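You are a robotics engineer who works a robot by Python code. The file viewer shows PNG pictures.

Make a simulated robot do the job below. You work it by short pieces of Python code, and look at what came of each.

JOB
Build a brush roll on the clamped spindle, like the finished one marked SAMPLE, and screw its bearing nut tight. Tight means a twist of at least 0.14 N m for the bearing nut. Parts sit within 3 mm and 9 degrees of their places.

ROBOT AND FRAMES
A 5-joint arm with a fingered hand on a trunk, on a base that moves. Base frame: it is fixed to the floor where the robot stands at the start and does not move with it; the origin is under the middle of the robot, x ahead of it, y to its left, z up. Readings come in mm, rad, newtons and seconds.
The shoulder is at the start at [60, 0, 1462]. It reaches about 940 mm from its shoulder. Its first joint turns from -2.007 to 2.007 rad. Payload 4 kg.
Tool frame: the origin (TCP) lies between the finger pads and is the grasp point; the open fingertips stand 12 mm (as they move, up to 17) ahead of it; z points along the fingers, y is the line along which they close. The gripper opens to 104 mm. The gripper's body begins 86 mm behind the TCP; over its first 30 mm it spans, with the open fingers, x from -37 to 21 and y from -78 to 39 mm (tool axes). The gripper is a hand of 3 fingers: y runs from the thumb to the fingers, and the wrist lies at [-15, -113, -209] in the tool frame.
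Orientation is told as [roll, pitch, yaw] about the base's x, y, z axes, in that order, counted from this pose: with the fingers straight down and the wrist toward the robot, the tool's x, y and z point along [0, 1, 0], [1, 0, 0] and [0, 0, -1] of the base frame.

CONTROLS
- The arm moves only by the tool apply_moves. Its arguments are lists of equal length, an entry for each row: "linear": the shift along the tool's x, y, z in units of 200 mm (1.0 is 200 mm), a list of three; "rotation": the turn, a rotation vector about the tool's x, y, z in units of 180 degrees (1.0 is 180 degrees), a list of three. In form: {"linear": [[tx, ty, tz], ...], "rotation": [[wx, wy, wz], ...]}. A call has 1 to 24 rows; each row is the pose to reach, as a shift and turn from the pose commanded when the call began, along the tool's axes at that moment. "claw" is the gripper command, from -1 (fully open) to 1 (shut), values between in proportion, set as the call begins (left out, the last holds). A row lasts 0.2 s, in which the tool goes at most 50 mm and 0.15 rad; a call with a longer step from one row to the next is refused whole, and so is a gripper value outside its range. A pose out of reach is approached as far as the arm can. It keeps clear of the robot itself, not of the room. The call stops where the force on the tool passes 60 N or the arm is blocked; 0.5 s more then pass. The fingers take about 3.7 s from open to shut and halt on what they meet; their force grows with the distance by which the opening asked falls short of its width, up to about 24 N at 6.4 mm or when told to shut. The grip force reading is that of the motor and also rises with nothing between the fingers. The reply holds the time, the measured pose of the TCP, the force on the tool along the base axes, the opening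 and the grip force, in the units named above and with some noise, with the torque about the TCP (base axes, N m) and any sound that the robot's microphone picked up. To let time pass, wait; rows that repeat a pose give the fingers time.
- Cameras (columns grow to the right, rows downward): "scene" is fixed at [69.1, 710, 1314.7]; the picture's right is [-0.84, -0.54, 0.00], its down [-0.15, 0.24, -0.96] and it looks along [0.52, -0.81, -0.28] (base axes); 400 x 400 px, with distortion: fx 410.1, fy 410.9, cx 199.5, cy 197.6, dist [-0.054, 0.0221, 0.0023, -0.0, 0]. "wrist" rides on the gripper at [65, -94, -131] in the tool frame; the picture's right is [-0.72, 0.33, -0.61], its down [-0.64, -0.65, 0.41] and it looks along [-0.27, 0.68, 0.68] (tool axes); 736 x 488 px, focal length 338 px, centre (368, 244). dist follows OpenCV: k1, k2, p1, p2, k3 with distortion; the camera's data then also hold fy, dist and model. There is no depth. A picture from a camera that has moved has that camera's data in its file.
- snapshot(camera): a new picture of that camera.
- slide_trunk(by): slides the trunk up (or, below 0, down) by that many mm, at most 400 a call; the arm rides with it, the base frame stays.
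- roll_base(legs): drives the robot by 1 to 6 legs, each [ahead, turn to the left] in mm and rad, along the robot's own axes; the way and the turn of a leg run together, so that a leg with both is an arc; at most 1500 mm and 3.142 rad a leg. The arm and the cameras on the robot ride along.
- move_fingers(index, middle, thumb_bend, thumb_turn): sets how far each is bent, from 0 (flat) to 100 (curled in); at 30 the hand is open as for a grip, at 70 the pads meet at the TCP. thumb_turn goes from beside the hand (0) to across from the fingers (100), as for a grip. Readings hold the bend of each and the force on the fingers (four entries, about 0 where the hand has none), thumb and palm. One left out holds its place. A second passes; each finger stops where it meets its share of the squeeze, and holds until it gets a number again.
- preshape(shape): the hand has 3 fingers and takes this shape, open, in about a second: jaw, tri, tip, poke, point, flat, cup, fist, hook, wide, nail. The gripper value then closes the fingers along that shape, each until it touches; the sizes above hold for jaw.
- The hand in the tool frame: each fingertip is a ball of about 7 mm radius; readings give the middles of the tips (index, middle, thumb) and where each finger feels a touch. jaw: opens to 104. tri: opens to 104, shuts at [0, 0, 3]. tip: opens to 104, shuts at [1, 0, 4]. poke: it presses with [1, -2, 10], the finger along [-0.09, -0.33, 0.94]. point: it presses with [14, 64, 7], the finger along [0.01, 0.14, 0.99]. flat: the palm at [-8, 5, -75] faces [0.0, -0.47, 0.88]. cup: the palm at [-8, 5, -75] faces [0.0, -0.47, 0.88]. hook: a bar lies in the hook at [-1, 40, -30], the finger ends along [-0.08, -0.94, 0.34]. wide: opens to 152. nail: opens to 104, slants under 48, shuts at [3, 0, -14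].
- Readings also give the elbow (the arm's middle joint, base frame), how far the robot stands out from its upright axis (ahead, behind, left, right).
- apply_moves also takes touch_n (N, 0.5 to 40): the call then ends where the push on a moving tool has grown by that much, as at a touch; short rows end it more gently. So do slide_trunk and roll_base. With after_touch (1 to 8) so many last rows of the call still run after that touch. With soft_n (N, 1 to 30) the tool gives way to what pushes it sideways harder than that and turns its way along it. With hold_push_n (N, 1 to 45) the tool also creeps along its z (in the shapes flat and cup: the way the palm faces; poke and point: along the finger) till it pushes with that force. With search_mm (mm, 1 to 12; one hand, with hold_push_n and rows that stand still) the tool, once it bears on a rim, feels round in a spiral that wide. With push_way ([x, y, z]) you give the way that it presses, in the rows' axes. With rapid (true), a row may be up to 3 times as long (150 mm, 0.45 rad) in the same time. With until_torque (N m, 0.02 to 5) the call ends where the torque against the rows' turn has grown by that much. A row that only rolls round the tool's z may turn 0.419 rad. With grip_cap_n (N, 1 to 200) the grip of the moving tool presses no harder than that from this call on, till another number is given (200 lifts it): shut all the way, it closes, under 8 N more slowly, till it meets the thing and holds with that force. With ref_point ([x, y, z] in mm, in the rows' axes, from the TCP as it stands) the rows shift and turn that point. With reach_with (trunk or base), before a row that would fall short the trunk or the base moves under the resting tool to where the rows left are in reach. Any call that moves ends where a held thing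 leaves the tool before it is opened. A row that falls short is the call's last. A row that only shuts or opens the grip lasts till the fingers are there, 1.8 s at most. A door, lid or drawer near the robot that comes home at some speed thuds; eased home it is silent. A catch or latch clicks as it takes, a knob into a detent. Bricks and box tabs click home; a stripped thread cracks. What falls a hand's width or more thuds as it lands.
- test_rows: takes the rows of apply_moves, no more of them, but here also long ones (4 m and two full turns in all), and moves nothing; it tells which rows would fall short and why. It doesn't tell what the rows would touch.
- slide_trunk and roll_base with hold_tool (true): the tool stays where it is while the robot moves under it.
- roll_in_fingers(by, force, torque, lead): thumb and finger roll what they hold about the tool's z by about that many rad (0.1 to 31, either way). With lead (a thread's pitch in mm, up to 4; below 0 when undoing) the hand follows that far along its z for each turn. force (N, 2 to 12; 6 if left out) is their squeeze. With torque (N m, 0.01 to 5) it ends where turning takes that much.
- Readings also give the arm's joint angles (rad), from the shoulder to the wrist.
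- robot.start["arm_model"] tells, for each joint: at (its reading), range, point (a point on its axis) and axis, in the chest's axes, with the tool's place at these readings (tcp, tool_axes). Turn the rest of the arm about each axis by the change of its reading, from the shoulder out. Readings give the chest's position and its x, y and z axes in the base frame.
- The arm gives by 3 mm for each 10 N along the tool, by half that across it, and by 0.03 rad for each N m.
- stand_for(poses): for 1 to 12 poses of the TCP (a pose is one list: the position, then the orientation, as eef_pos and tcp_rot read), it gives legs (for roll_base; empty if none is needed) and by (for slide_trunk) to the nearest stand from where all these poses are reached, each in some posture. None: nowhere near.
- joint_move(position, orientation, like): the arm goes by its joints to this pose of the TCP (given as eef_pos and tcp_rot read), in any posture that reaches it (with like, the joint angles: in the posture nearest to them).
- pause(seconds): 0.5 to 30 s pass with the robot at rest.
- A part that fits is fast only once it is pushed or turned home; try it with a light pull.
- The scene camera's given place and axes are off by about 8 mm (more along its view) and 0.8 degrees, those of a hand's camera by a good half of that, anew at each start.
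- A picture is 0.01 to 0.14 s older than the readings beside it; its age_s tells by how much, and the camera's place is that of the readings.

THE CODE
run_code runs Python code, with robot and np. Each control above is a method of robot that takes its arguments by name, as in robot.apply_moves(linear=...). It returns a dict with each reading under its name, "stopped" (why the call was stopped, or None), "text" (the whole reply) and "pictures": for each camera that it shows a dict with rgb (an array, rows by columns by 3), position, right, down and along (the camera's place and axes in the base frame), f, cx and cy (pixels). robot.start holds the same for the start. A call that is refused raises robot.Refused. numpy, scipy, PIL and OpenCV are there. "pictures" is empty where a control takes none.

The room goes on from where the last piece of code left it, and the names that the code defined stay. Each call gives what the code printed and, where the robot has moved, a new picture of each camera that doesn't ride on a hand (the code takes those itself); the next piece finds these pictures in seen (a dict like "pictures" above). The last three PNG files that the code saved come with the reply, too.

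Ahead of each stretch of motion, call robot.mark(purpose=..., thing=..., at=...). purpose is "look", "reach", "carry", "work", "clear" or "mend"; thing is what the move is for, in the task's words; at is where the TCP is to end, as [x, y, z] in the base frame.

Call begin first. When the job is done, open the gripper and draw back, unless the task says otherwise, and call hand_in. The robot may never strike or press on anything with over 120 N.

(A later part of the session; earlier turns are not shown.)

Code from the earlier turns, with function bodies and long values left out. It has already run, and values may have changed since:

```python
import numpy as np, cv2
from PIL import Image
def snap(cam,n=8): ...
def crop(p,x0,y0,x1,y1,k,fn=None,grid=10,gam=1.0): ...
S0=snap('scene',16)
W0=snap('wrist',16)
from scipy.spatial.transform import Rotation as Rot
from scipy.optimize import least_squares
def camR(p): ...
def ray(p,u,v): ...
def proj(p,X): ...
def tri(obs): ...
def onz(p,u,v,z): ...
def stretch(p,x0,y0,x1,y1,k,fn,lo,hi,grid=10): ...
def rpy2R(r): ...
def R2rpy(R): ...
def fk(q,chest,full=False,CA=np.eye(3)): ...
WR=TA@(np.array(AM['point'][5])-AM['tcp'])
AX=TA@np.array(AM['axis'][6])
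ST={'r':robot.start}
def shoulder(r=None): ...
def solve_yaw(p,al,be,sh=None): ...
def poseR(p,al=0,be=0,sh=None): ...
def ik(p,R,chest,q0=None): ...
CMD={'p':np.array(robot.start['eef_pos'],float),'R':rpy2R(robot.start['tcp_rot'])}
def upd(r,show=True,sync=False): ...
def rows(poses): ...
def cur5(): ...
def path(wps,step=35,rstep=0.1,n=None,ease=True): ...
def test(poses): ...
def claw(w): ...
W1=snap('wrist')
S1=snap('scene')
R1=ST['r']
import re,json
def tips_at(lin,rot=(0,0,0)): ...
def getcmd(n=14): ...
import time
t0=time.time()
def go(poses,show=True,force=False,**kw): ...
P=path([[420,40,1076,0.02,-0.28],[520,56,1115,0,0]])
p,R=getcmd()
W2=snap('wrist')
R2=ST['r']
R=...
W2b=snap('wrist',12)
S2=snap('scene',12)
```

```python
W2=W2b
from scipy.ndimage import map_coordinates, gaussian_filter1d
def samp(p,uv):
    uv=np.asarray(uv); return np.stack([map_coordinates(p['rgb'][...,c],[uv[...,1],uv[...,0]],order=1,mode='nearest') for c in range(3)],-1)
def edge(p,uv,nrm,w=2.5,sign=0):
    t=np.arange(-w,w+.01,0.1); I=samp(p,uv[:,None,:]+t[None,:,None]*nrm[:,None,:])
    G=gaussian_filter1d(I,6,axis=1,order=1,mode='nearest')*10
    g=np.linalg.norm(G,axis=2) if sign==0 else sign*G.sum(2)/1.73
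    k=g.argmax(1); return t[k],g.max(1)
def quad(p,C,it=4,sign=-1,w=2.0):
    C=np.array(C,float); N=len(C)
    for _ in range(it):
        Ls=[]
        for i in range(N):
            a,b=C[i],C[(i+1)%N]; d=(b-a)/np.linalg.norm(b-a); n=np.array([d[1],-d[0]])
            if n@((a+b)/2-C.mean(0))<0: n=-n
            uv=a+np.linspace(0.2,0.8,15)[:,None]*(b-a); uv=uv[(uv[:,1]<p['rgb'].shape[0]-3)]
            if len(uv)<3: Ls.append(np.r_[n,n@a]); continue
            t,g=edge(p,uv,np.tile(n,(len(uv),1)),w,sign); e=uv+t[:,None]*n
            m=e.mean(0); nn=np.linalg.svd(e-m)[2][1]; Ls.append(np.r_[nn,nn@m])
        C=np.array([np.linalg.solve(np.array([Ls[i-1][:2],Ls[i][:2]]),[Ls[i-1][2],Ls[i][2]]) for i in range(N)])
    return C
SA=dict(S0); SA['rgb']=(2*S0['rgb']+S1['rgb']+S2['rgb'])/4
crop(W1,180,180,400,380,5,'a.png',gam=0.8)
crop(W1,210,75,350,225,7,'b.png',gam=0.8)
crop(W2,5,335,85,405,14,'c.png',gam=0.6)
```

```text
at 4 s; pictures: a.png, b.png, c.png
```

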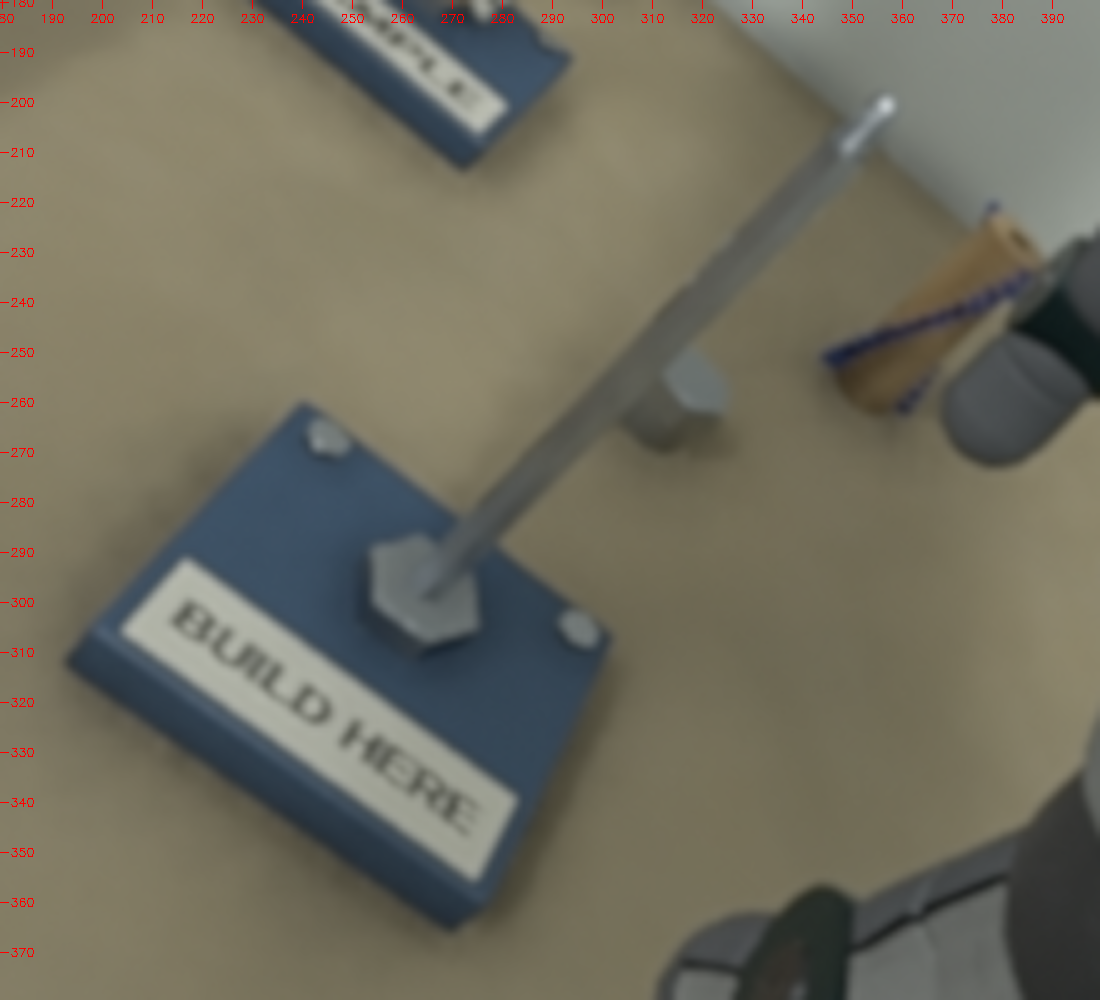

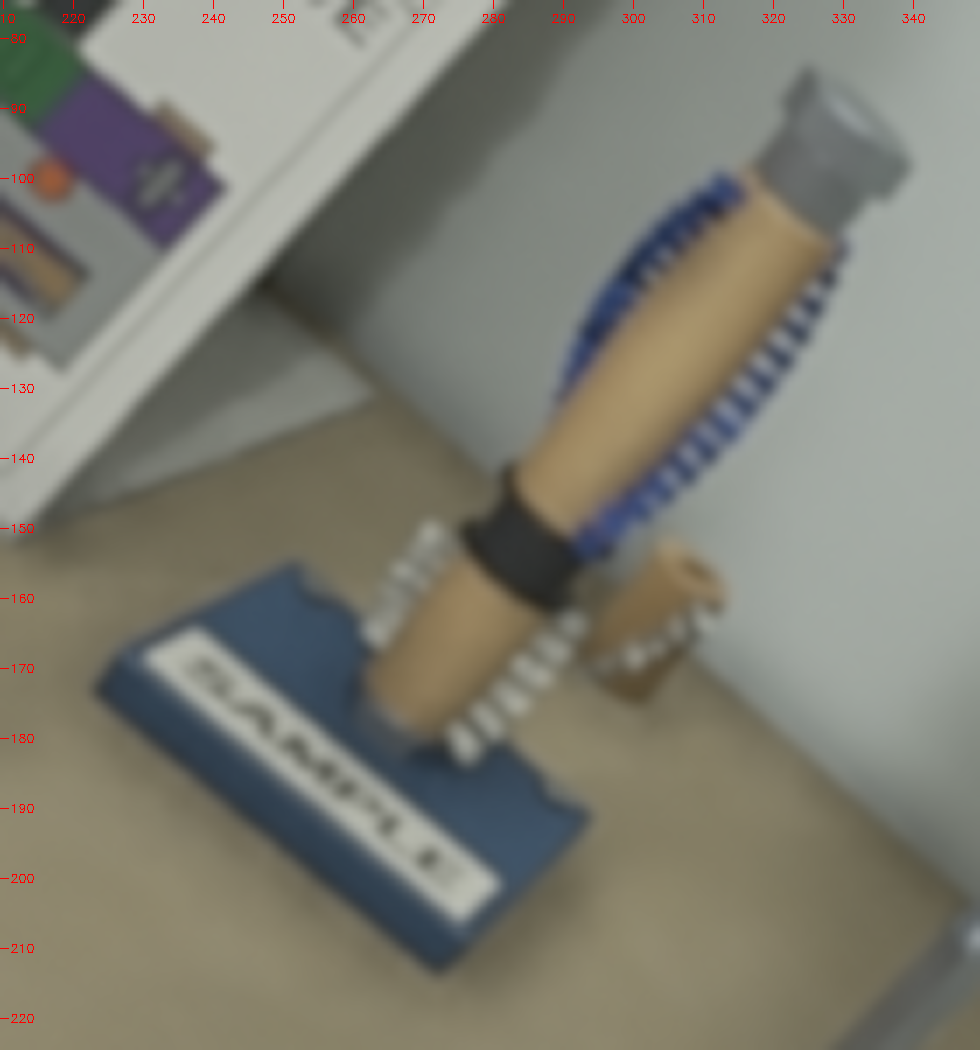

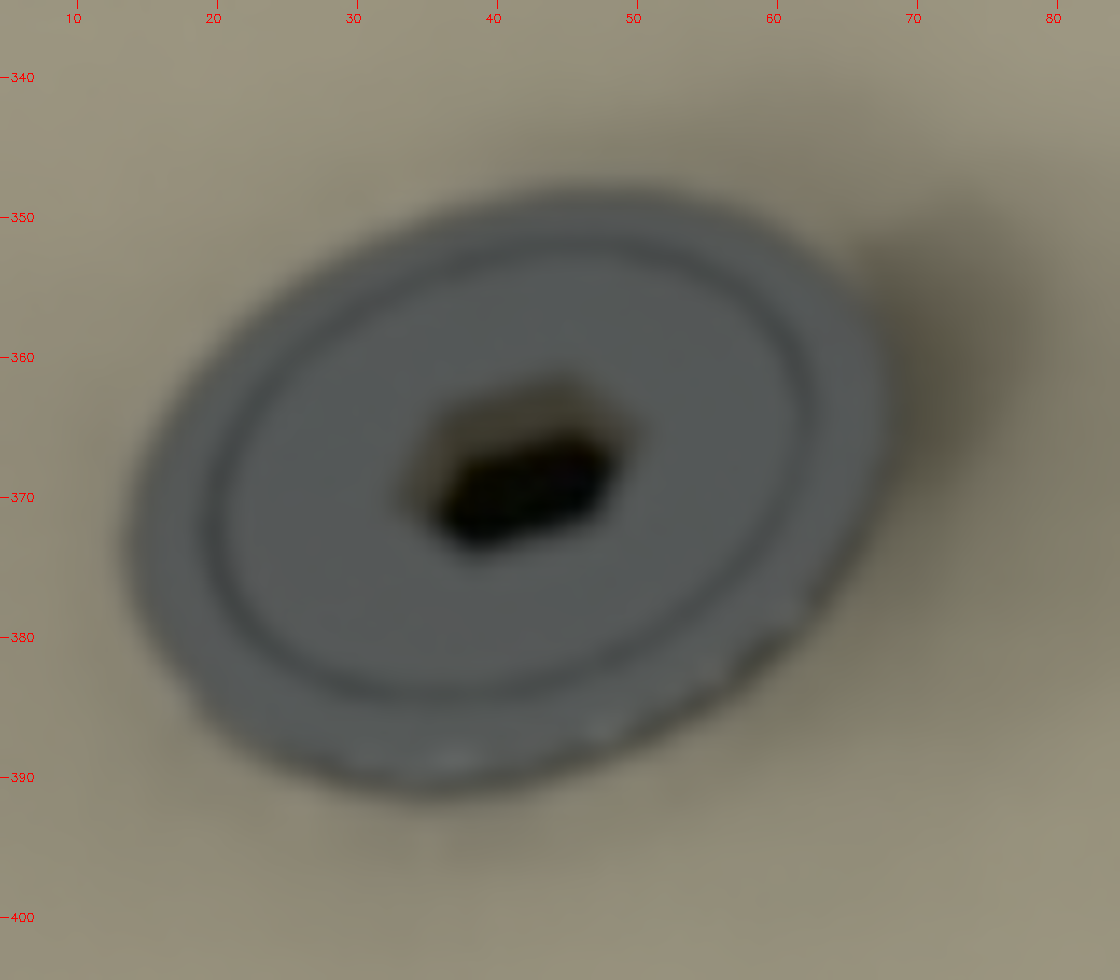

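```python
VIEWS={'W0':(W0,robot.start),'W1':(W1,R1),'W2':(W2,R2)}
OBS=[]
def ob(v,**kw):
    for k,uv in kw.items(): OBS.append((v,k,np.array(uv,float)))
def obq(v,p,name,C,skip=()):
    Q=quad(p,C); print(v,name,(Q-np.array(C)).round(1).tolist())
    for i in range(4):
        if i not in skip: OBS.append((v,name+str(i),Q[i]))
# order: far-left, near-left, near-right, far-right
obq('W2',W2,'B',[(143.7,406.9),(118.3,433.9),(201,491),(219.3,464.9)],skip=(2,))
obq('W1',W1,'B',[(216.7,291),(203.5,305.5),(274.7,355.8),(283.3,339.3)])
obq('W0',W0,'B',[(223.7,283),(212.5,296),(289,349.3),(295.3,334)])
obq('S',SA,'B',[(200,297.8),(208.8,301),(229.3,284.4),(220.6,281.7)])
obq('W2',W2,'L',[(235.8,190.5),(222.4,199.9),(272.8,248.8),(283.8,237.8)])
obq('W1',W1,'L',[(237.4,164),(229.7,168.5),(275.3,207),(281.3,200.8)])
obq('W0',W0,'L',[(231.3,169.3),(224,172.3),(271.7,210),(276.3,205.5)])
obq('S',SA,'L',[(85.3,288.4),(92.3,291.6),(120.5,276.2),(113.5,273.5)])
ob('W2',boltL=(196.1,360.9),boltR=(252.7,408.1),nut=(309.5,321.5),stud=(282,392),collar=(207,409.6),sampnut=(345.9,121.1),short=(341.1,162.9),pulley=(41.7,367.7),sbL=(264.6,175.4),sbR=(302.4,213.9))
ob('W1',boltL=(245.3,266.8),boltR=(295.4,305.3),stud=(356.6,200.3),collar=(264.5,297),sampnut=(332,91.2),short=(309,156),long=(383.3,227.5))
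ob('W0',boltL=(249.6,262.6),boltR=(302.7,301.5),nut=(318.3,256.7),stud=(372.3,178.3),collar=(272.8,291.3),short=(298.4,167),pulley=(139.3,236.6))
ob('S',boltL=(180.8,288.9),nut=(160.8,262.7),stud=(200.1,214.8),collar=(200.5,283.2),sampnut=(85.3,204.4),short=(58.8,250.2),pulley=(185.4,316.3),long=(145.1,223.4),sbL=(72.3,280.1))
TOBS=[('W1','W1',0,(378.8,261.7)),('S','W1',0,(250,211.7)),('S','W1',2,(286,233.2)),('S','W2',0,(166.8,182.2)),('S','W2',2,(198,186))]
CT=np.array([65,-94.4,-130.8]); CR=Rot.from_matrix(np.mean([rpy2R(r['tcp_rot']).T@camR(W) for W,r in VIEWS.values()],0)).as_matrix()
def toolpose(W,r):
    Rc=Rot.from_matrix(camR(W)@CR.T); pf,Rf=fk(r['joint angles'],np.array(r['chest position']),CA=np.array(r['chest axes']).T)
    R=Rot.concatenate([Rc,Rot.from_matrix(rpy2R(r['tcp_rot'])),Rot.from_matrix(Rf)]).mean().as_matrix()
    return np.mean([W['position']-Rc.as_matrix()@CT,r['eef_pos'],pf],0),R
def mkcam(p,pos,R):
    q=dict(p); q['position']=pos; q['right'],q['down'],q['along']=R.T; return q
rv=lambda v: Rot.from_rotvec(v).as_matrix()
CAL={}
def BA(show=True):
    names=sorted({k for _,k,_ in OBS if sum(o[1]==k for o in OBS)>1}); vs=list(VIEWS)
    TP={v:toolpose(*VIEWS[v]) for v in vs}
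    X0=[tri([((SA if v=='S' else VIEWS[v][0]),*uv) for v,k,uv in OBS if k==n])[0] for n in names]
    def un(x):
        C={'S':mkcam(SA,SA['position']+x[6:9],camR(SA)@rv(x[9:12]/1000))}; T={}
        for i,v in enumerate(vs):
            d=x[12+6*i:18+6*i]; p=TP[v][0]+d[:3]; R=rv(d[3:]/1000)@TP[v][1]; T[v]=(p,R)
            C[v]=mkcam(VIEWS[v][0],p+R@(CT+x[:3]),R@CR@rv(x[3:6]/1000))
        return C,T,dict(zip(names,x[12+6*len(vs):].reshape(-1,3)))
    def f(x):
        C,T,X=un(x); r=[x[:3]/3.5,x[3:6]/7,x[6:9]/8,x[9:12]/12]
        for i in range(len(vs)): r.append(x[12+6*i:18+6*i]/np.array([.6,.6,.6,1,1,1]))
        for v,k,uv in OBS:
            if k in X: r.append((proj(C[v],X[k])-uv)/0.3)
        for c,v,i,uv in TOBS: r.append((proj(C[c],T[v][0]+T[v][1]@np.array(VIEWS[v][1]['fingertips'][i]))-uv)/(0.6 if c=='S' else 1.2))
        r.append((X['stud'][:2]-X['collar'][:2])/0.1)
        z=np.array([X[a+str(i)][2] for a in 'BL' for i in range(4)]); r.append((z-z.mean())/0.1)
        return np.concatenate(r)
    s=least_squares(f,np.r_[np.zeros(12+6*len(vs)),np.ravel(X0)],loss='soft_l1',f_scale=2)
    C,T,X=un(s.x); sd=np.sqrt(np.diag(np.linalg.inv(s.jac.T@s.jac)))
    CAL.update(C=C,T=T,X=X,ct=CT+s.x[:3],cr=CR@rv(s.x[3:6]/1000))
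    if show:
        print('cost',s.cost,len(s.fun)-len(s.x)); print(s.x[:12],'\n',sd[:12]); print(s.x[12:12+6*len(vs)].reshape(-1,6))
        for i,n in enumerate(names): print(n,X[n].round(1),sd[12+6*len(vs)+3*i:][:3].round(1),[(v,(proj(C[v],X[n])-uv).round(1).tolist()) for v,k,uv in OBS if k==n and np.abs(proj(C[v],X[n])-uv).max()>0.45])
        for c,v,i,uv in TOBS: print(c,v,i,proj(C[c],T[v][0]+T[v][1]@np.array(VIEWS[v][1]['fingertips'][i]))-uv)
BA()
for v,(W,r) in VIEWS.items(): print(W['position']-camR(W)@CR.T@CT,r['eef_pos'],fk(r['joint angles'],np.array(r['chest position']))[0])
```

```text
W2 B [[0.2, 0.2], [0.1, 0.1], [-1.8, 2.8], [-0.1, 0.1]]
W1 B [[-0.1, -0.0], [-0.1, 0.2], [0.0, 0.3], [-0.2, -0.1]]
W0 B [[0.3, 0.1], [-0.3, 0.2], [-0.1, 0.1], [-0.4, -0.5]]
S B [[-0.3, -0.1], [0.1, 0.2], [0.3, 0.0], [-0.2, -0.1]]
W2 L [[-0.0, 0.2], [-0.2, -0.1], [-0.0, -0.1], [0.1, 0.2]]
W1 L [[0.3, 0.2], [-0.6, -0.1], [-0.1, -0.5], [0.1, -0.2]]
W0 L [[-0.1, -0.1], [-1.1, -0.1], [-0.7, 0.3], [0.1, -0.2]]
S L [[-0.7, 0.2], [0.5, -0.1], [-0.3, 0.3], [-0.7, 0.1]]
cost 27.825265374974922 92
[  1.324  -2.22   -1.995  -5.502  -0.254   2.79    9.132 -14.407  -0.731  -0.717   7.864   9.27 ] 
 [1.107 0.93  1.053 2.343 2.377 2.001 3.047 3.636 2.679 3.188 4.029 1.863]
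[[ 0.23   0.01  -0.525  0.331 -0.327  0.14 ]
 [-0.287  0.117  0.59   0.263  0.459 -0.197]
 [ 0.009 -0.067 -0.044 -0.535 -0.171  0.193]]
B0 [463.6  88.6 895. ] [0.9 1.  0.9] []
B1 [441.1  89.2 894.9] [0.9 1.  0.9] []
B2 [438.3   8.8 894.9] [1. 1. 1.] []
B3 [461.2   8.2 894.9] [1.  1.  0.9] []
L0 [686.1 181.9 894.9] [1.5 1.4 1. ] []
L1 [662.1 183.  894.9] [1.4 1.3 1. ] [('W0', [0.5, -0.0])]
L2 [659.9 102.1 894.9] [1.3 1.2 1. ] []
L3 [683.6 101.3 895. ] [1.4 1.3 1. ] []
boltL [512.7  81.8 897.2] [1. 1. 1.] []
boltR [510.5  12.1 897.1] [1. 1. 1.] []
collar [486.7  47.5 902.2] [0.9 0.9 1. ] []
long [709.3 -47.5 961.4] [2.2 1.6 1.2] []
nut [615.7  14.3 902.1] [1.3 1.2 1.1] []
pulley [447.3 162.3 898.9] [1.  1.1 1. ] []
sampnut [ 708.   140.8 1062.4] [1.6 1.3 0.9] []
sbL [732.4 175.  898.6] [1.8 1.5 1.3] []
short [840.7 118.  920.6] [2.2 1.6 1.2] []
stud [ 486.7   47.5 1051. ] [0.9 0.9 0.8] [('W1', [0.5, -0.3])]
W1 W1 0 [ 0.175 -0.504]
S W1 0 [0.481 0.623]
S W1 2 [-0.059 -1.162]
S W2 0 [0.217 0.535]
S W2 2 [-0.171  0.088]
[ 344.666   27.325 1021.68 ] [345.2, 25.4, 1021.2] [ 346.41    26.986 1021.243]
[ 353.754   25.022 1059.133] [352.5, 27.4, 1059.5] [ 353.456   28.104 1059.369]
[ 522.42    55.31  1114.646] [523.2, 56.0, 1115.1] [ 523.35    55.674 1113.651]
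at 4 s; pictures: none, as the robot has not moved
```

```python
def rect(p,c,h=25,k=12,lo=0,hi=200,R=np.eye(3),draw=True):
    g=(np.arange(2*h*k)+.5)/k-h; A,B=np.meshgrid(g,g)
    X=np.array(c)+np.stack([-B,-A,0*A],-1).reshape(-1,3)@R.T; uv=proj(p,X).reshape(len(g),len(g),2).astype(np.float32)
    im=cv2.remap(p['rgb'].astype(np.float32),uv[...,0],uv[...,1],cv2.INTER_CUBIC)
    im=np.ascontiguousarray(np.clip((im-lo)/(hi-lo)*255,0,255).astype(np.uint8))
    if draw: cv2.drawMarker(im,(h*k,h*k),(255,0,0),cv2.MARKER_CROSS,10,1)
    return im
def save(fn,*ims): Image.fromarray(np.hstack(ims)).save(fn)
def hexfit(p,c,r0,w=1.6,R=np.eye(3),sign=0):
    c=np.array(c,float); th=np.radians(np.arange(0,360,4)); t=np.arange(r0-w,r0+w,0.04)
    D=np.stack([np.cos(th),np.sin(th),0*th],1)@R.T
    I=samp(p,proj(p,(c+D[:,None]*t[None,:,None]).reshape(-1,3)).reshape(len(th),len(t),2))
    G=gaussian_filter1d(I,8,axis=1,order=1,mode='nearest'); g=np.linalg.norm(G,axis=2) if sign==0 else sign*G.sum(2); rr=t[g.argmax(1)]
    E=np.stack([rr*np.cos(th),rr*np.sin(th)],1)
    def f(x):
        a=x[3]+np.radians(30+60*np.arange(6)); return ((E-x[:2])@np.array([np.cos(a),np.sin(a)])).max(1)-x[2]
    s=min((least_squares(f,[0,0,r0,a],loss='soft_l1',f_scale=.15) for a in (0,.35,.7)),key=lambda s:s.cost)
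    return dict(off=s.x[:2].round(2),AF=round(2*s.x[2],2),vertex=round(np.degrees(s.x[3])%60,1),rms=round(np.sqrt(np.mean(s.fun**2)),2))
C=CAL['C'];X=CAL['X']
for v in ('W0','W1','W2'): print(v,'pulley',hexfit(C[v],X['pulley'],4.6),'nut',hexfit(C[v],X['nut'],11.5,2.5),'collar',hexfit(C[v],X['collar'],12.3,2.5))
print(hexfit(C['W2'],X['sampnut'],11.5,2.5))
save('a.png',rect(C['W2'],X['pulley'],18,14,0,90),rect(C['W2'],X['collar'],18,14,20,130),rect(C['W1'],X['collar'],18,14,20,130))
save('b.png',rect(C['W2'],X['stud'],9,28,60,140),rect(C['W2'],X['stud']-[0,0,11],9,28,60,140),rect(C['W2'],X['stud']-[0,0,70],9,28,40,110))
```

```text
W0 pulley {'off': array([-0.18, -0.22]), 'AF': np.float64(7.59), 'vertex': np.float64(30.8), 'rms': np.float64(0.1)} nut {'off': array([ 0.29, -0.81]), 'AF': np.float64(22.73), 'vertex': np.float64(6.0), 'rms': np.float64(1.15)} collar {'off': array([-0.02,  0.11]), 'AF': np.float64(24.39), 'vertex': np.float64(29.9), 'rms': np.float64(0.55)}
W1 pulley {'off': array([-0.17, -0.28]), 'AF': np.float64(7.59), 'vertex': np.float64(32.1), 'rms': np.float64(0.15)} nut {'off': array([ 0.4 , -0.92]), 'AF': np.float64(21.37), 'vertex': np.float64(20.3), 'rms': np.float64(1.17)} collar {'off': array([ 0.  , -0.03]), 'AF': np.float64(24.24), 'vertex': np.float64(28.6), 'rms': np.float64(0.44)}
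W2 pulley {'off': array([-0.02,  0.1 ]), 'AF': np.float64(8.0), 'vertex': np.float64(27.1), 'rms': np.float64(0.17)} nut {'off': array([ 0.4 , -0.16]), 'AF': np.float64(23.59), 'vertex': np.float64(10.6), 'rms': np.float64(0.3)} collar {'off': array([0.16, 0.3 ]), 'AF': np.float64(24.08), 'vertex': np.float64(29.8), 'rms': np.float64(0.6)}
{'off': array([ 0.66, -0.09]), 'AF': np.float64(24.02), 'vertex': np.float64(31.2), 'rms': np.float64(0.63)}
at 4 s; pictures: a.png, b.png
```

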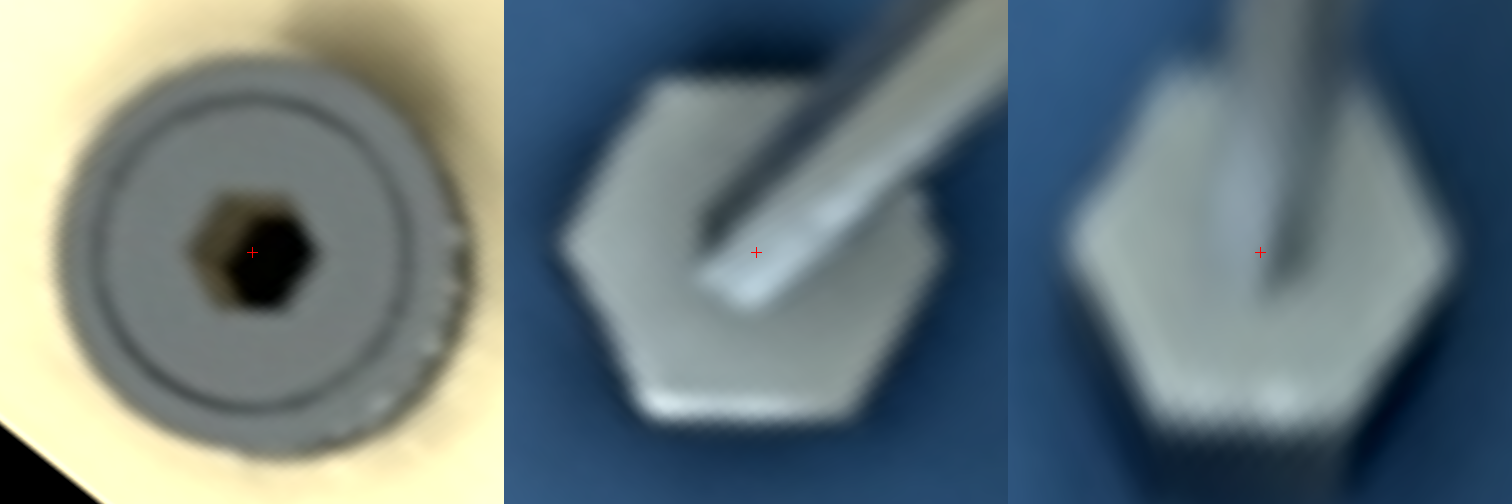

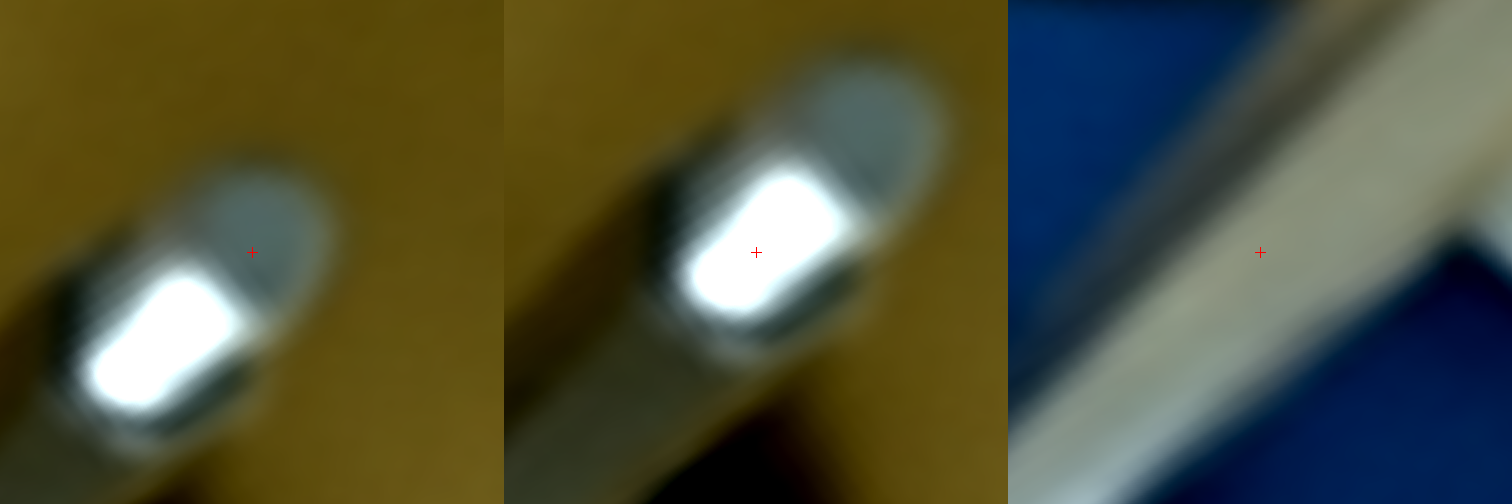

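```python
def unwrap(p,c,r,z0,z1,k=5):
    th=np.radians(np.arange(0,360,0.5)); z=np.arange(z1,z0,-1/k); T,Z=np.meshgrid(th,z)
    P=np.stack([c[0]+r*np.cos(T),c[1]+r*np.sin(T),Z],-1); uv=proj(p,P.reshape(-1,3)).reshape(*T.shape,2).astype(np.float32)
    im=cv2.remap(p['rgb'].astype(np.float32),uv[...,0],uv[...,1],cv2.INTER_CUBIC)*1.3
    im=np.ascontiguousarray(np.clip(im,0,255).astype(np.uint8))
    for a in range(0,360,30): cv2.line(im,(2*a,0),(2*a,8),(255,0,0)); cv2.putText(im,str(a),(2*a-8,20),0,0.35,(255,0,0))
    cv2.line(im,(0,len(z)//2),(720,len(z)//2),(255,0,0))
    for a in range(0,360,10): cv2.line(im,(2*a,len(z)//2-3),(2*a,len(z)//2+3),(255,0,0))
    return im
V=['S','W1','W2']
save('a.png',np.vstack([unwrap(C[v],X['sampnut'],17,955,1045,4) for v in V]),np.vstack([unwrap(C[v],X['long'],17,876,966,4) for v in V]))
save('b.png',np.vstack([unwrap(C[v],X['sampnut'],17,897,947) for v in V]),np.vstack([unwrap(C[v],X['short'],17,876,926) for v in V]))
for uv in ((68,251),(100,238.3),(135,223.5),(160,213),(225,186)): print(onz(C['S'],*uv,881))
for uv in ((305,124),(348,170),(369,192.5),(400,225)): print(onz(C['W2'],*uv,881))
print('card foot',onz(C['W2'],296,120.5,881),onz(C['W2'],209,172,881))
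im=crop(S2,180,20,290,140,9,None)
p,R=CAL['T']['W2']; w0=p+R@WR; a=R@AX
def dr(im,cam,P,x0,y0,k,col=(255,0,0),closed=False,dots=False):
    uv=((np.atleast_2d(proj(cam,P))-[x0,y0]+.5)*k).round().astype(np.int32)
    if dots:
        for u in uv: cv2.circle(im,tuple(map(int,u)),2,col,-1)
    else: cv2.polylines(im,[uv],closed,col,1,cv2.LINE_AA)
def circ(c,n,r,N=40):
    n=np.array(n,float)/np.linalg.norm(n); u=np.cross(n,[0.01,1,0.02]); u/=np.linalg.norm(u); v=np.cross(n,u); t=np.linspace(0,2*np.pi,N)[:,None]
    return c+r*(np.cos(t)*u+np.sin(t)*v)
dr(im,C['S'],circ(w0,w0-C['S']['position'],38),180,20,9)
for t in (70,90): dr(im,C['S'],circ(w0+a*t,a,34),180,20,9,(255,255,0))
b=np.cross(a,R[:,0])
for t in (30,62): dr(im,C['S'],[w0+a*t+R[:,0]*i*28+b*j*28 for i,j in((1,1),(1,-1),(-1,-1),(-1,1))],180,20,9,(0,255,0),True)
cp=p+R@CAL['ct']; cr=R@CAL['cr']
for t in (0,-25): dr(im,C['S'],[cp+cr@[12*i,12*j,t] for i,j in((1,1),(1,-1),(-1,-1),(-1,1))],180,20,9,(0,255,255),True)
save('c.png',im)
```

```text
[893.192  49.83  881.   ]
[885.108 -57.437 881.   ]
[ 880.184 -200.969  881.   ]
[ 875.659 -321.232  881.   ]
[ 857.968 -734.898  881.   ]
[893.177 204.606 881.   ]
[892.001 102.001 881.   ]
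[891.325  49.013 881.   ]
[891.718 -32.208 881.   ]
card foot [882.254 217.001 881.   ] [688.737 221.018 881.   ]
at 4 s; pictures: a.png, b.png, c.png
```

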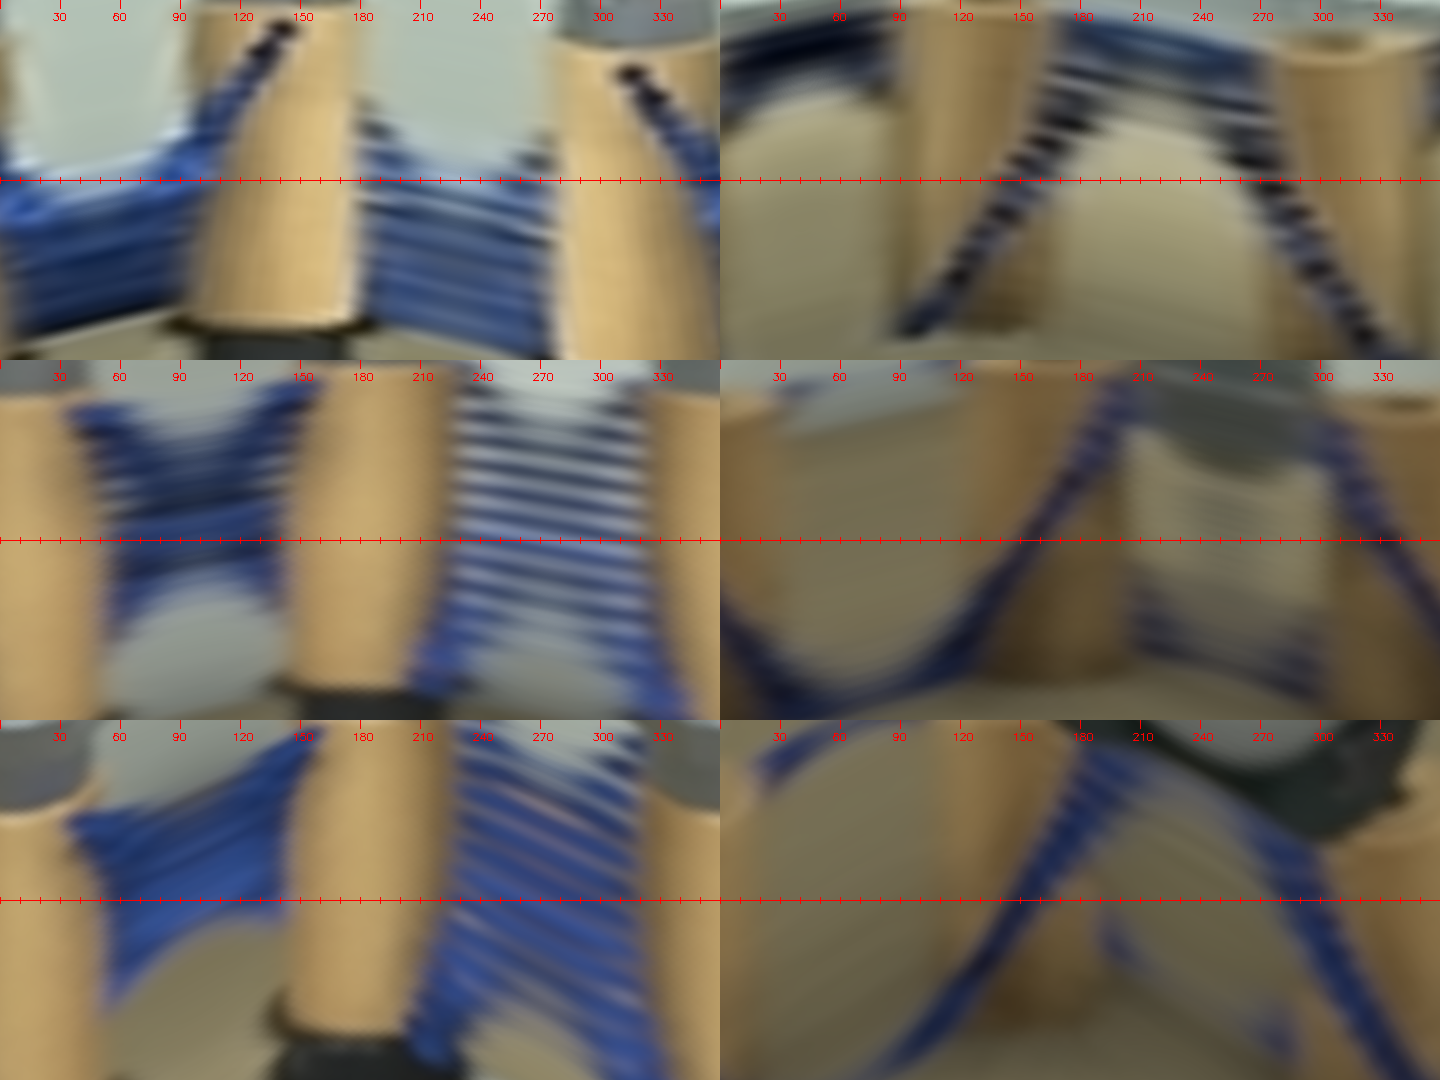

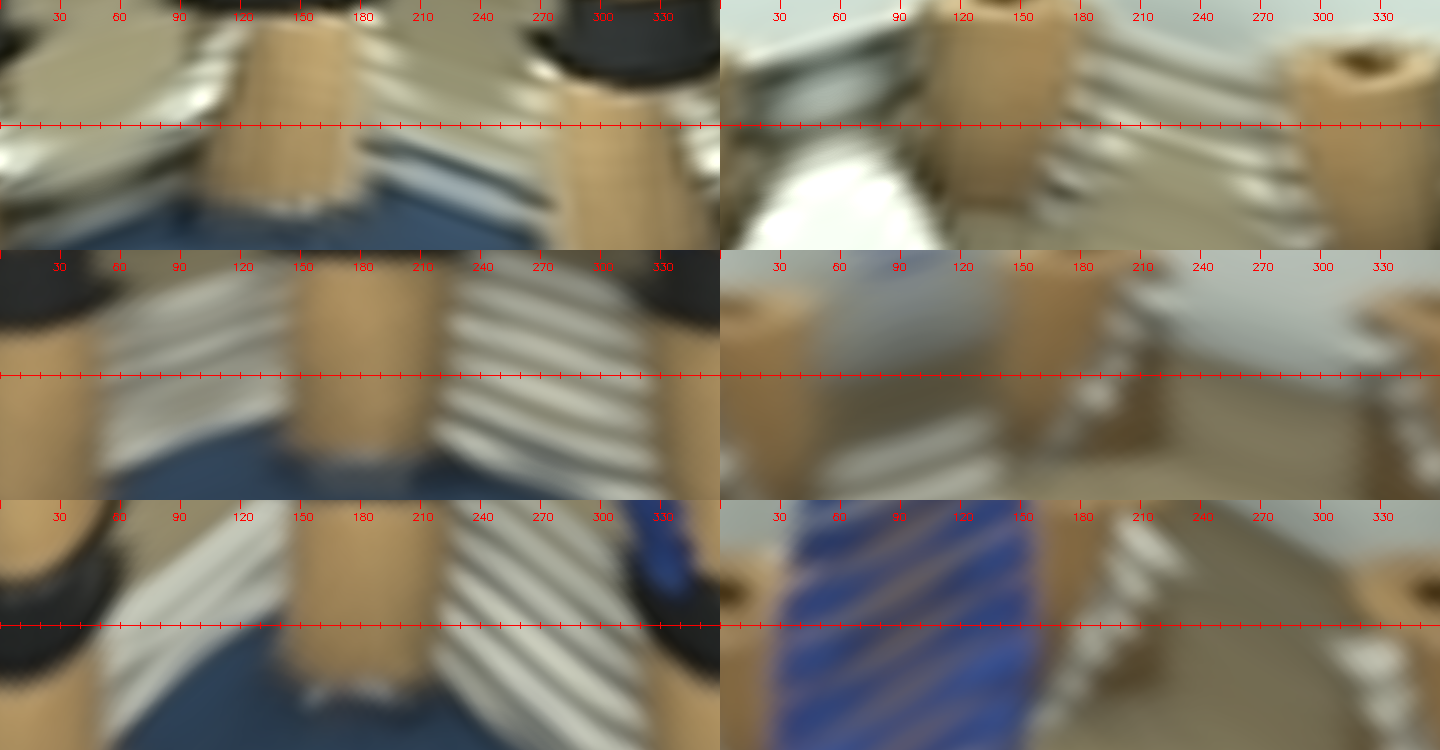

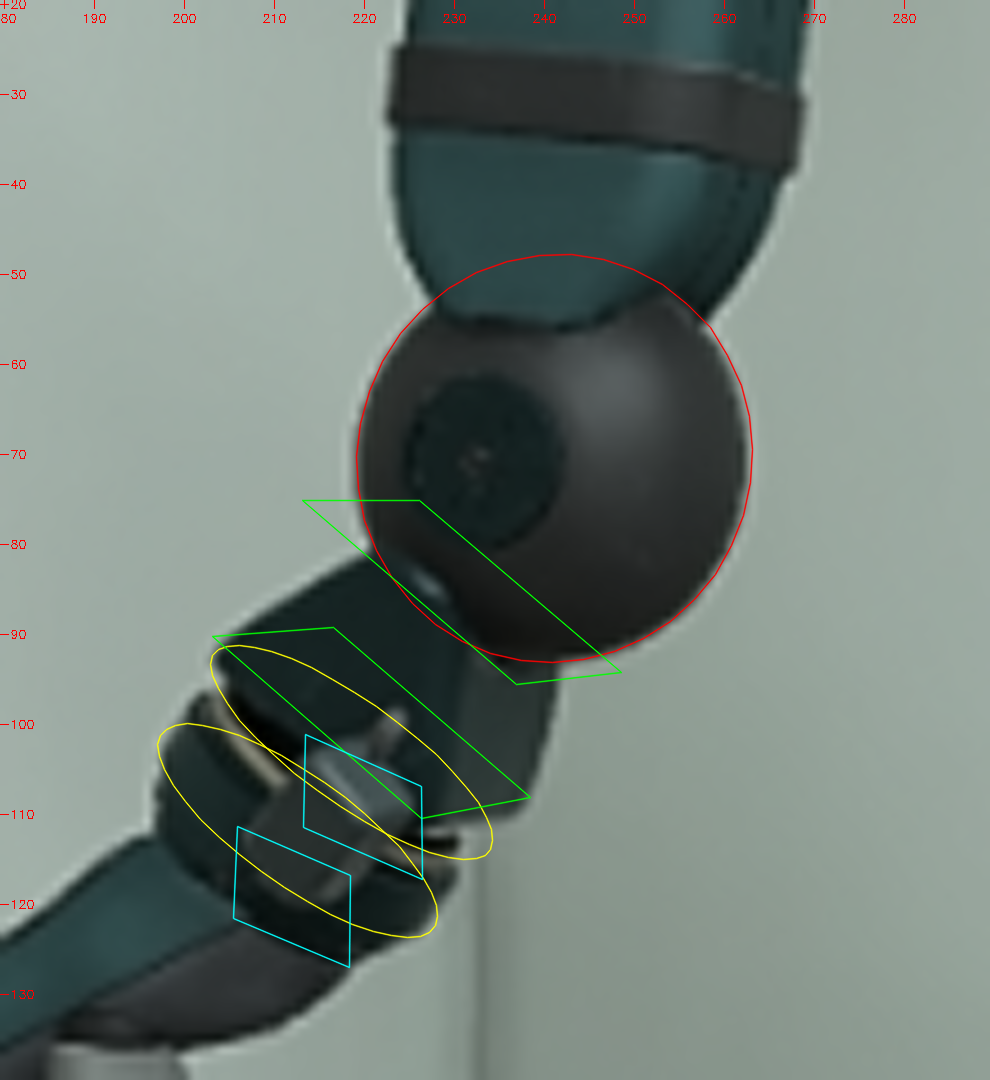

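```python
def ontool(cam,T,uv,x):
    o,d=ray(cam,*uv); o=T[1].T@(o-T[0]); d=T[1].T@d; return (o+d*(x-o[0])/d[0]).round(1)
T=CAL['T']['W2']
for n,uv,x in (('iPIP',(159,163),12),('iPIPout',(156.3,163),8),('iDIP',(162.5,175.5),9),('iMCP',(165,141),10),('iMCPout',(161.5,141),8),('tIP',(199.5,176.5),8),('tMCP',(201,158),0),('tbase',(192,137),0),('mPIP',(168.5,165.5),-8),('mDIP',(181,166.5),-4),('mtip',(186,158),-9),('palm',(180,143),0),('heel',(205,134),0),('back',(180,124),10)):
    print(n,ontool(C['S'],T,uv,x))
T=CAL['T']['W0']
for n,uv,x in (('iPIP',(257.5,212),15),('iDIP',(247.5,219),13)): print(n,ontool(C['S'],T,uv,x))
def caps(a,b,r,r2=None,n=6):
    return [np.r_[np.array(a)*(1-t)+np.array(b)*t,r*(1-t)+(r2 or r)*t] for t in np.linspace(0,1,n)]
def handpts(w=40):
    H={}; g=w/2+7.7; ct,cr=CAL['ct'],CAL['cr']
    pip=np.array([4.5,44.5-(53-w)*0.2,-37]); dip=np.array([2,g+6+(53-w)*0.1,-13])
    H['index']=caps([8,31,-78],pip,10,9)+caps(pip,dip,8)+caps(dip,[.6,g,4],8,7)
    H['middle']=caps([-15,31,-78],[-14,33,-33],10,9)+caps([-14,33,-33],[-11,5,-31],8)+caps([-11,5,-31],[-9,-4,-47],8,7)
    H['thumb']=caps([0,-22,-84],[0,-40,-46],15,11)+caps([0,-40,-46],[0,-g-5,-15],9)+caps([0,-g-5,-15],[0,-g,3],9,7.5)
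    H['palm']=sum([caps([x,28,-80],[x,-45,-118],13,20,8) for x in(-20,-8,4,9)],[])
    H['cam']=[np.r_[ct+cr@[10*i,10*j,t],0] for i in(-1,0,1) for j in(-1,0,1) for t in(0,-12,-24)]+caps(ct+cr@[0,0,-12],WR+AX*88,5)
    H['wrist']=[np.r_[WR,38]]+[np.r_[q,0] for t in (70,80,90,100) for q in circ(WR+AX*t,AX,35,16)]
    return {k:np.array(v) for k,v in H.items()}
def dcyl(P,c,r,z0,z1):
    a=np.hypot(P[:,0]-c[0],P[:,1]-c[1])-r; b=np.maximum(P[:,2]-z1,z0-P[:,2]); return np.hypot(np.maximum(a,0),np.maximum(b,0))+np.minimum(np.maximum(a,b),0)
def dbox(P,lo,hi):
    q=np.maximum(np.array(lo)-P,P-np.array(hi)); return np.linalg.norm(np.maximum(q,0),axis=1)+np.minimum(q.max(1),0)
OB={'sample':lambda P:np.minimum(dcyl(P,X['sampnut'],14,881,1063),dcyl(P,X['sampnut'],20,881,1040)),'wall':lambda P:892-P[:,0],
'spindle':lambda P:dcyl(P,X['stud'],4.1,881,1051),'table':lambda P:P[:,2]-881,'card':lambda P:dbox(P,[688,217,881],[892,600,1150]),'purple':lambda P:dbox(P,[415,232,881],[590,600,952])}
def clear(p,R,w=40,lim=30,ret=False):
    H={k:np.c_[p+v[:,:3]@R.T,v[:,3]] for k,v in handpts(w).items()}
    a=R@AX; u=np.cross([0,0,1],a); u/=np.linalg.norm(u); b=np.cross(a,u)
    H['bracket']=np.array([np.r_[p+R@WR+a*t+u*i*29+b*j*29,0] for t in(35,50,66) for i in(-1,0,1) for j in(-1,-.5,0,.5,1)])
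    o={(k,n):round(float((f(v[:,:3])-v[:,3]).min()),1) for k,v in H.items() for n,f in OB.items()}
    return {k[0]+'/'+k[1]:d for k,d in o.items() if d<lim}
for al,be in ((0,0),(0,-3),(4,0),(8,0),(15,0),(22,0),(28,0),(28,4)):
    p=X['short']-[0,0,6]; R=poseR(p,np.radians(al),np.radians(be)); print(al,be,round(np.degrees(R2rpy(R)[2]),1),clear(p,R))
for al in (0,18,22,25,28,32):
    for z in (932,952):
        g=np.array([486.7,47.5,z]); R=poseR(g,np.radians(al),0); print(al,z,clear(g-R@[.4,0,4],R,26))
```

```text
iPIP [ 12.   44.  -37.1]
iPIPout [  8.   53.  -35.6]
iDIP [  9.   38.8 -11.9]
iMCP [ 10.   29.9 -80.9]
iMCPout [  8.   39.1 -80.1]
tIP [  8.  -42.8 -18.2]
tMCP [  0.  -42.2 -52. ]
tbase [  0.  -23.5 -90.4]
mPIP [ -8.   34.7 -29.1]
mDIP [ -4.    3.8 -30.7]
mtip [ -9.   -4.9 -47.3]
palm [  0.    2.6 -77.4]
heel [  0.  -50.8 -97.5]
back [  10.    -3.9 -114.8]
iPIP [ 15.   45.  -37.5]
iDIP [ 13.   54.7 -12.7]
0 0 7.4 {'index/wall': 1.4, 'index/table': 22.6, 'middle/wall': 7.8, 'thumb/table': 23.1, 'palm/wall': 8.0, 'cam/sample': 9.4, 'cam/card': 27.5, 'bracket/sample': 20.3}
0 -3 7.4 {'index/wall': 3.3, 'index/table': 24.1, 'middle/wall': 9.5, 'thumb/table': 21.7, 'palm/wall': 12.2, 'cam/sample': 5.9, 'cam/card': 28.5, 'wrist/sample': 25.1, 'bracket/sample': 15.4}
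4 0 1.9 {'index/wall': 0.5, 'index/table': 22.7, 'middle/wall': 8.8, 'thumb/table': 23.1, 'palm/wall': 9.5, 'cam/sample': 14.1, 'cam/card': 26.7, 'bracket/sample': 21.6}
8 0 -3.6 {'index/wall': 0.5, 'index/table': 22.7, 'middle/wall': 10.5, 'thumb/table': 23.1, 'palm/wall': 10.5, 'cam/sample': 17.8, 'cam/card': 27.2, 'bracket/sample': 22.3}
15 0 -12.5 {'index/wall': 2.5, 'index/table': 22.9, 'middle/wall': 14.9, 'thumb/table': 23.2, 'palm/wall': 13.6, 'cam/sample': 21.0, 'wrist/sample': 27.6, 'bracket/sample': 21.8}
22 0 -20.2 {'index/wall': 6.4, 'index/table': 23.1, 'middle/wall': 20.1, 'thumb/table': 23.3, 'palm/wall': 19.5, 'cam/sample': 19.7, 'wrist/sample': 23.9, 'bracket/sample': 21.3}
28 0 -25.9 {'index/wall': 10.5, 'index/table': 23.4, 'middle/wall': 24.8, 'thumb/table': 23.5, 'palm/wall': 26.1, 'cam/sample': 15.5, 'wrist/sample': 21.4, 'bracket/sample': 22.3}
28 4 -28.3 {'index/wall': 9.7, 'index/table': 21.4, 'middle/wall': 25.1, 'thumb/table': 25.4, 'palm/wall': 23.1, 'cam/sample': 27.8, 'wrist/sample': 24.7, 'bracket/sample': 23.4}
0 932 {'index/spindle': 9.6, 'middle/spindle': -1.3, 'thumb/spindle': 2.9, 'palm/spindle': -15.3}
0 952 {'index/spindle': 9.6, 'middle/spindle': -1.3, 'thumb/spindle': 2.9, 'palm/spindle': -14.5}
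18 932 {'index/spindle': 9.6, 'middle/spindle': 10.1, 'thumb/spindle': 9.1, 'palm/spindle': 2.9}
18 952 {'index/spindle': 9.6, 'middle/spindle': 10.1, 'thumb/spindle': 9.1, 'palm/spindle': 2.9}
22 932 {'index/spindle': 9.6, 'middle/spindle': 12.1, 'thumb/spindle': 9.1, 'palm/spindle': 9.4}
22 952 {'index/spindle': 9.6, 'middle/spindle': 12.1, 'thumb/spindle': 9.1, 'palm/spindle': 9.4}
25 932 {'index/spindle': 9.6, 'middle/spindle': 13.5, 'thumb/spindle': 9.1, 'palm/spindle': 14.0}
25 952 {'index/spindle': 9.6, 'middle/spindle': 13.5, 'thumb/spindle': 9.1, 'palm/spindle': 14.0}
28 932 {'index/spindle': 9.6, 'middle/spindle': 14.9, 'thumb/spindle': 9.1, 'palm/spindle': 18.5}
28 952 {'index/spindle': 9.6, 'middle/spindle': 14.9, 'thumb/spindle': 9.1, 'palm/spindle': 18.5}
32 932 {'index/spindle': 9.6, 'middle/spindle': 16.6, 'thumb/spindle': 9.1, 'palm/spindle': 24.5}
32 952 {'index/spindle': 9.6, 'middle/spindle': 16.6, 'thumb/spindle': 9.1, 'palm/spindle': 24.5}
at 4 s; pictures: none, as the robot has not moved
```

```python
D=np.radians
P=path([[826,115.5,1115,D(6),D(-5)]]); print(len(P)); print([clear(p,R,48,40) for p,R in P])
go(P,claw=claw(46))
W3=snap('wrist',12); S3=snap('scene'); R3=ST['r']; VIEWS['W3']=(W3,R3); print(CMD['p'],toolpose(W3,R3)[0],R2rpy(CMD['R']),R2rpy(toolpose(W3,R3)[1]))
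crop(W3,0,0,736,488,2,'a.png',grid=50); crop(S3,0,60,160,220,6,'b.png')
```

```text
11
[{}, {}, {}, {}, {}, {}, {}, {}, {}, {'index/wall': 34.2}, {'index/wall': 16.9, 'middle/wall': 26.9, 'palm/wall': 31.9}]
time: 6.5
eef_pos: [825.1, 114.7, 1115.7]
tcp_rot: [0.1, -0.085, 0.0]
wrist_force: [0.5, 0.0, 0.6]
moment: [0.01, -0.01, -0.01]
gripper_width: 46.3
grip_force: 0.0
shape: tip
bend: [53.0, 93.0, 51.0, 100.0]
finger forces: [0.1, 0.0, 0.1, 0.0, 0.0, 0.0]
fingertips: [[-0.2, 28.6, 4.6], [-9.1, -4.0, -47.2], [-0.2, -30.3, 2.1]]
joint angles: [-0.124, 1.34, 0.0, 0.906, 0.0, 0.159, 0.154]
elbow: [397.5, 41.0, 1504.7]
joints allow a turn about the tool's z of: [0.0, 0.0]
trunk travel left (down, up): [-975.0, 15.0]
robot x, y, heading: [-2.1, -6.0, 0.002]
stands out: [875.0, 286.0, 326.0, 326.0]
chest position: [1.3, 1.0, 1461.7]
chest axes: [[1.0, 0.0, -0.0002], [0.0, 1.0, -0.0002], [0.0002, 0.0002, 1.0]]
[ 826.   115.5 1115. ] [ 825.93   115.686 1114.921] [ 0.105 -0.087 -0.002] [ 0.103 -0.085  0.001]
at 6 s; pictures: scene, a.png, b.png
```

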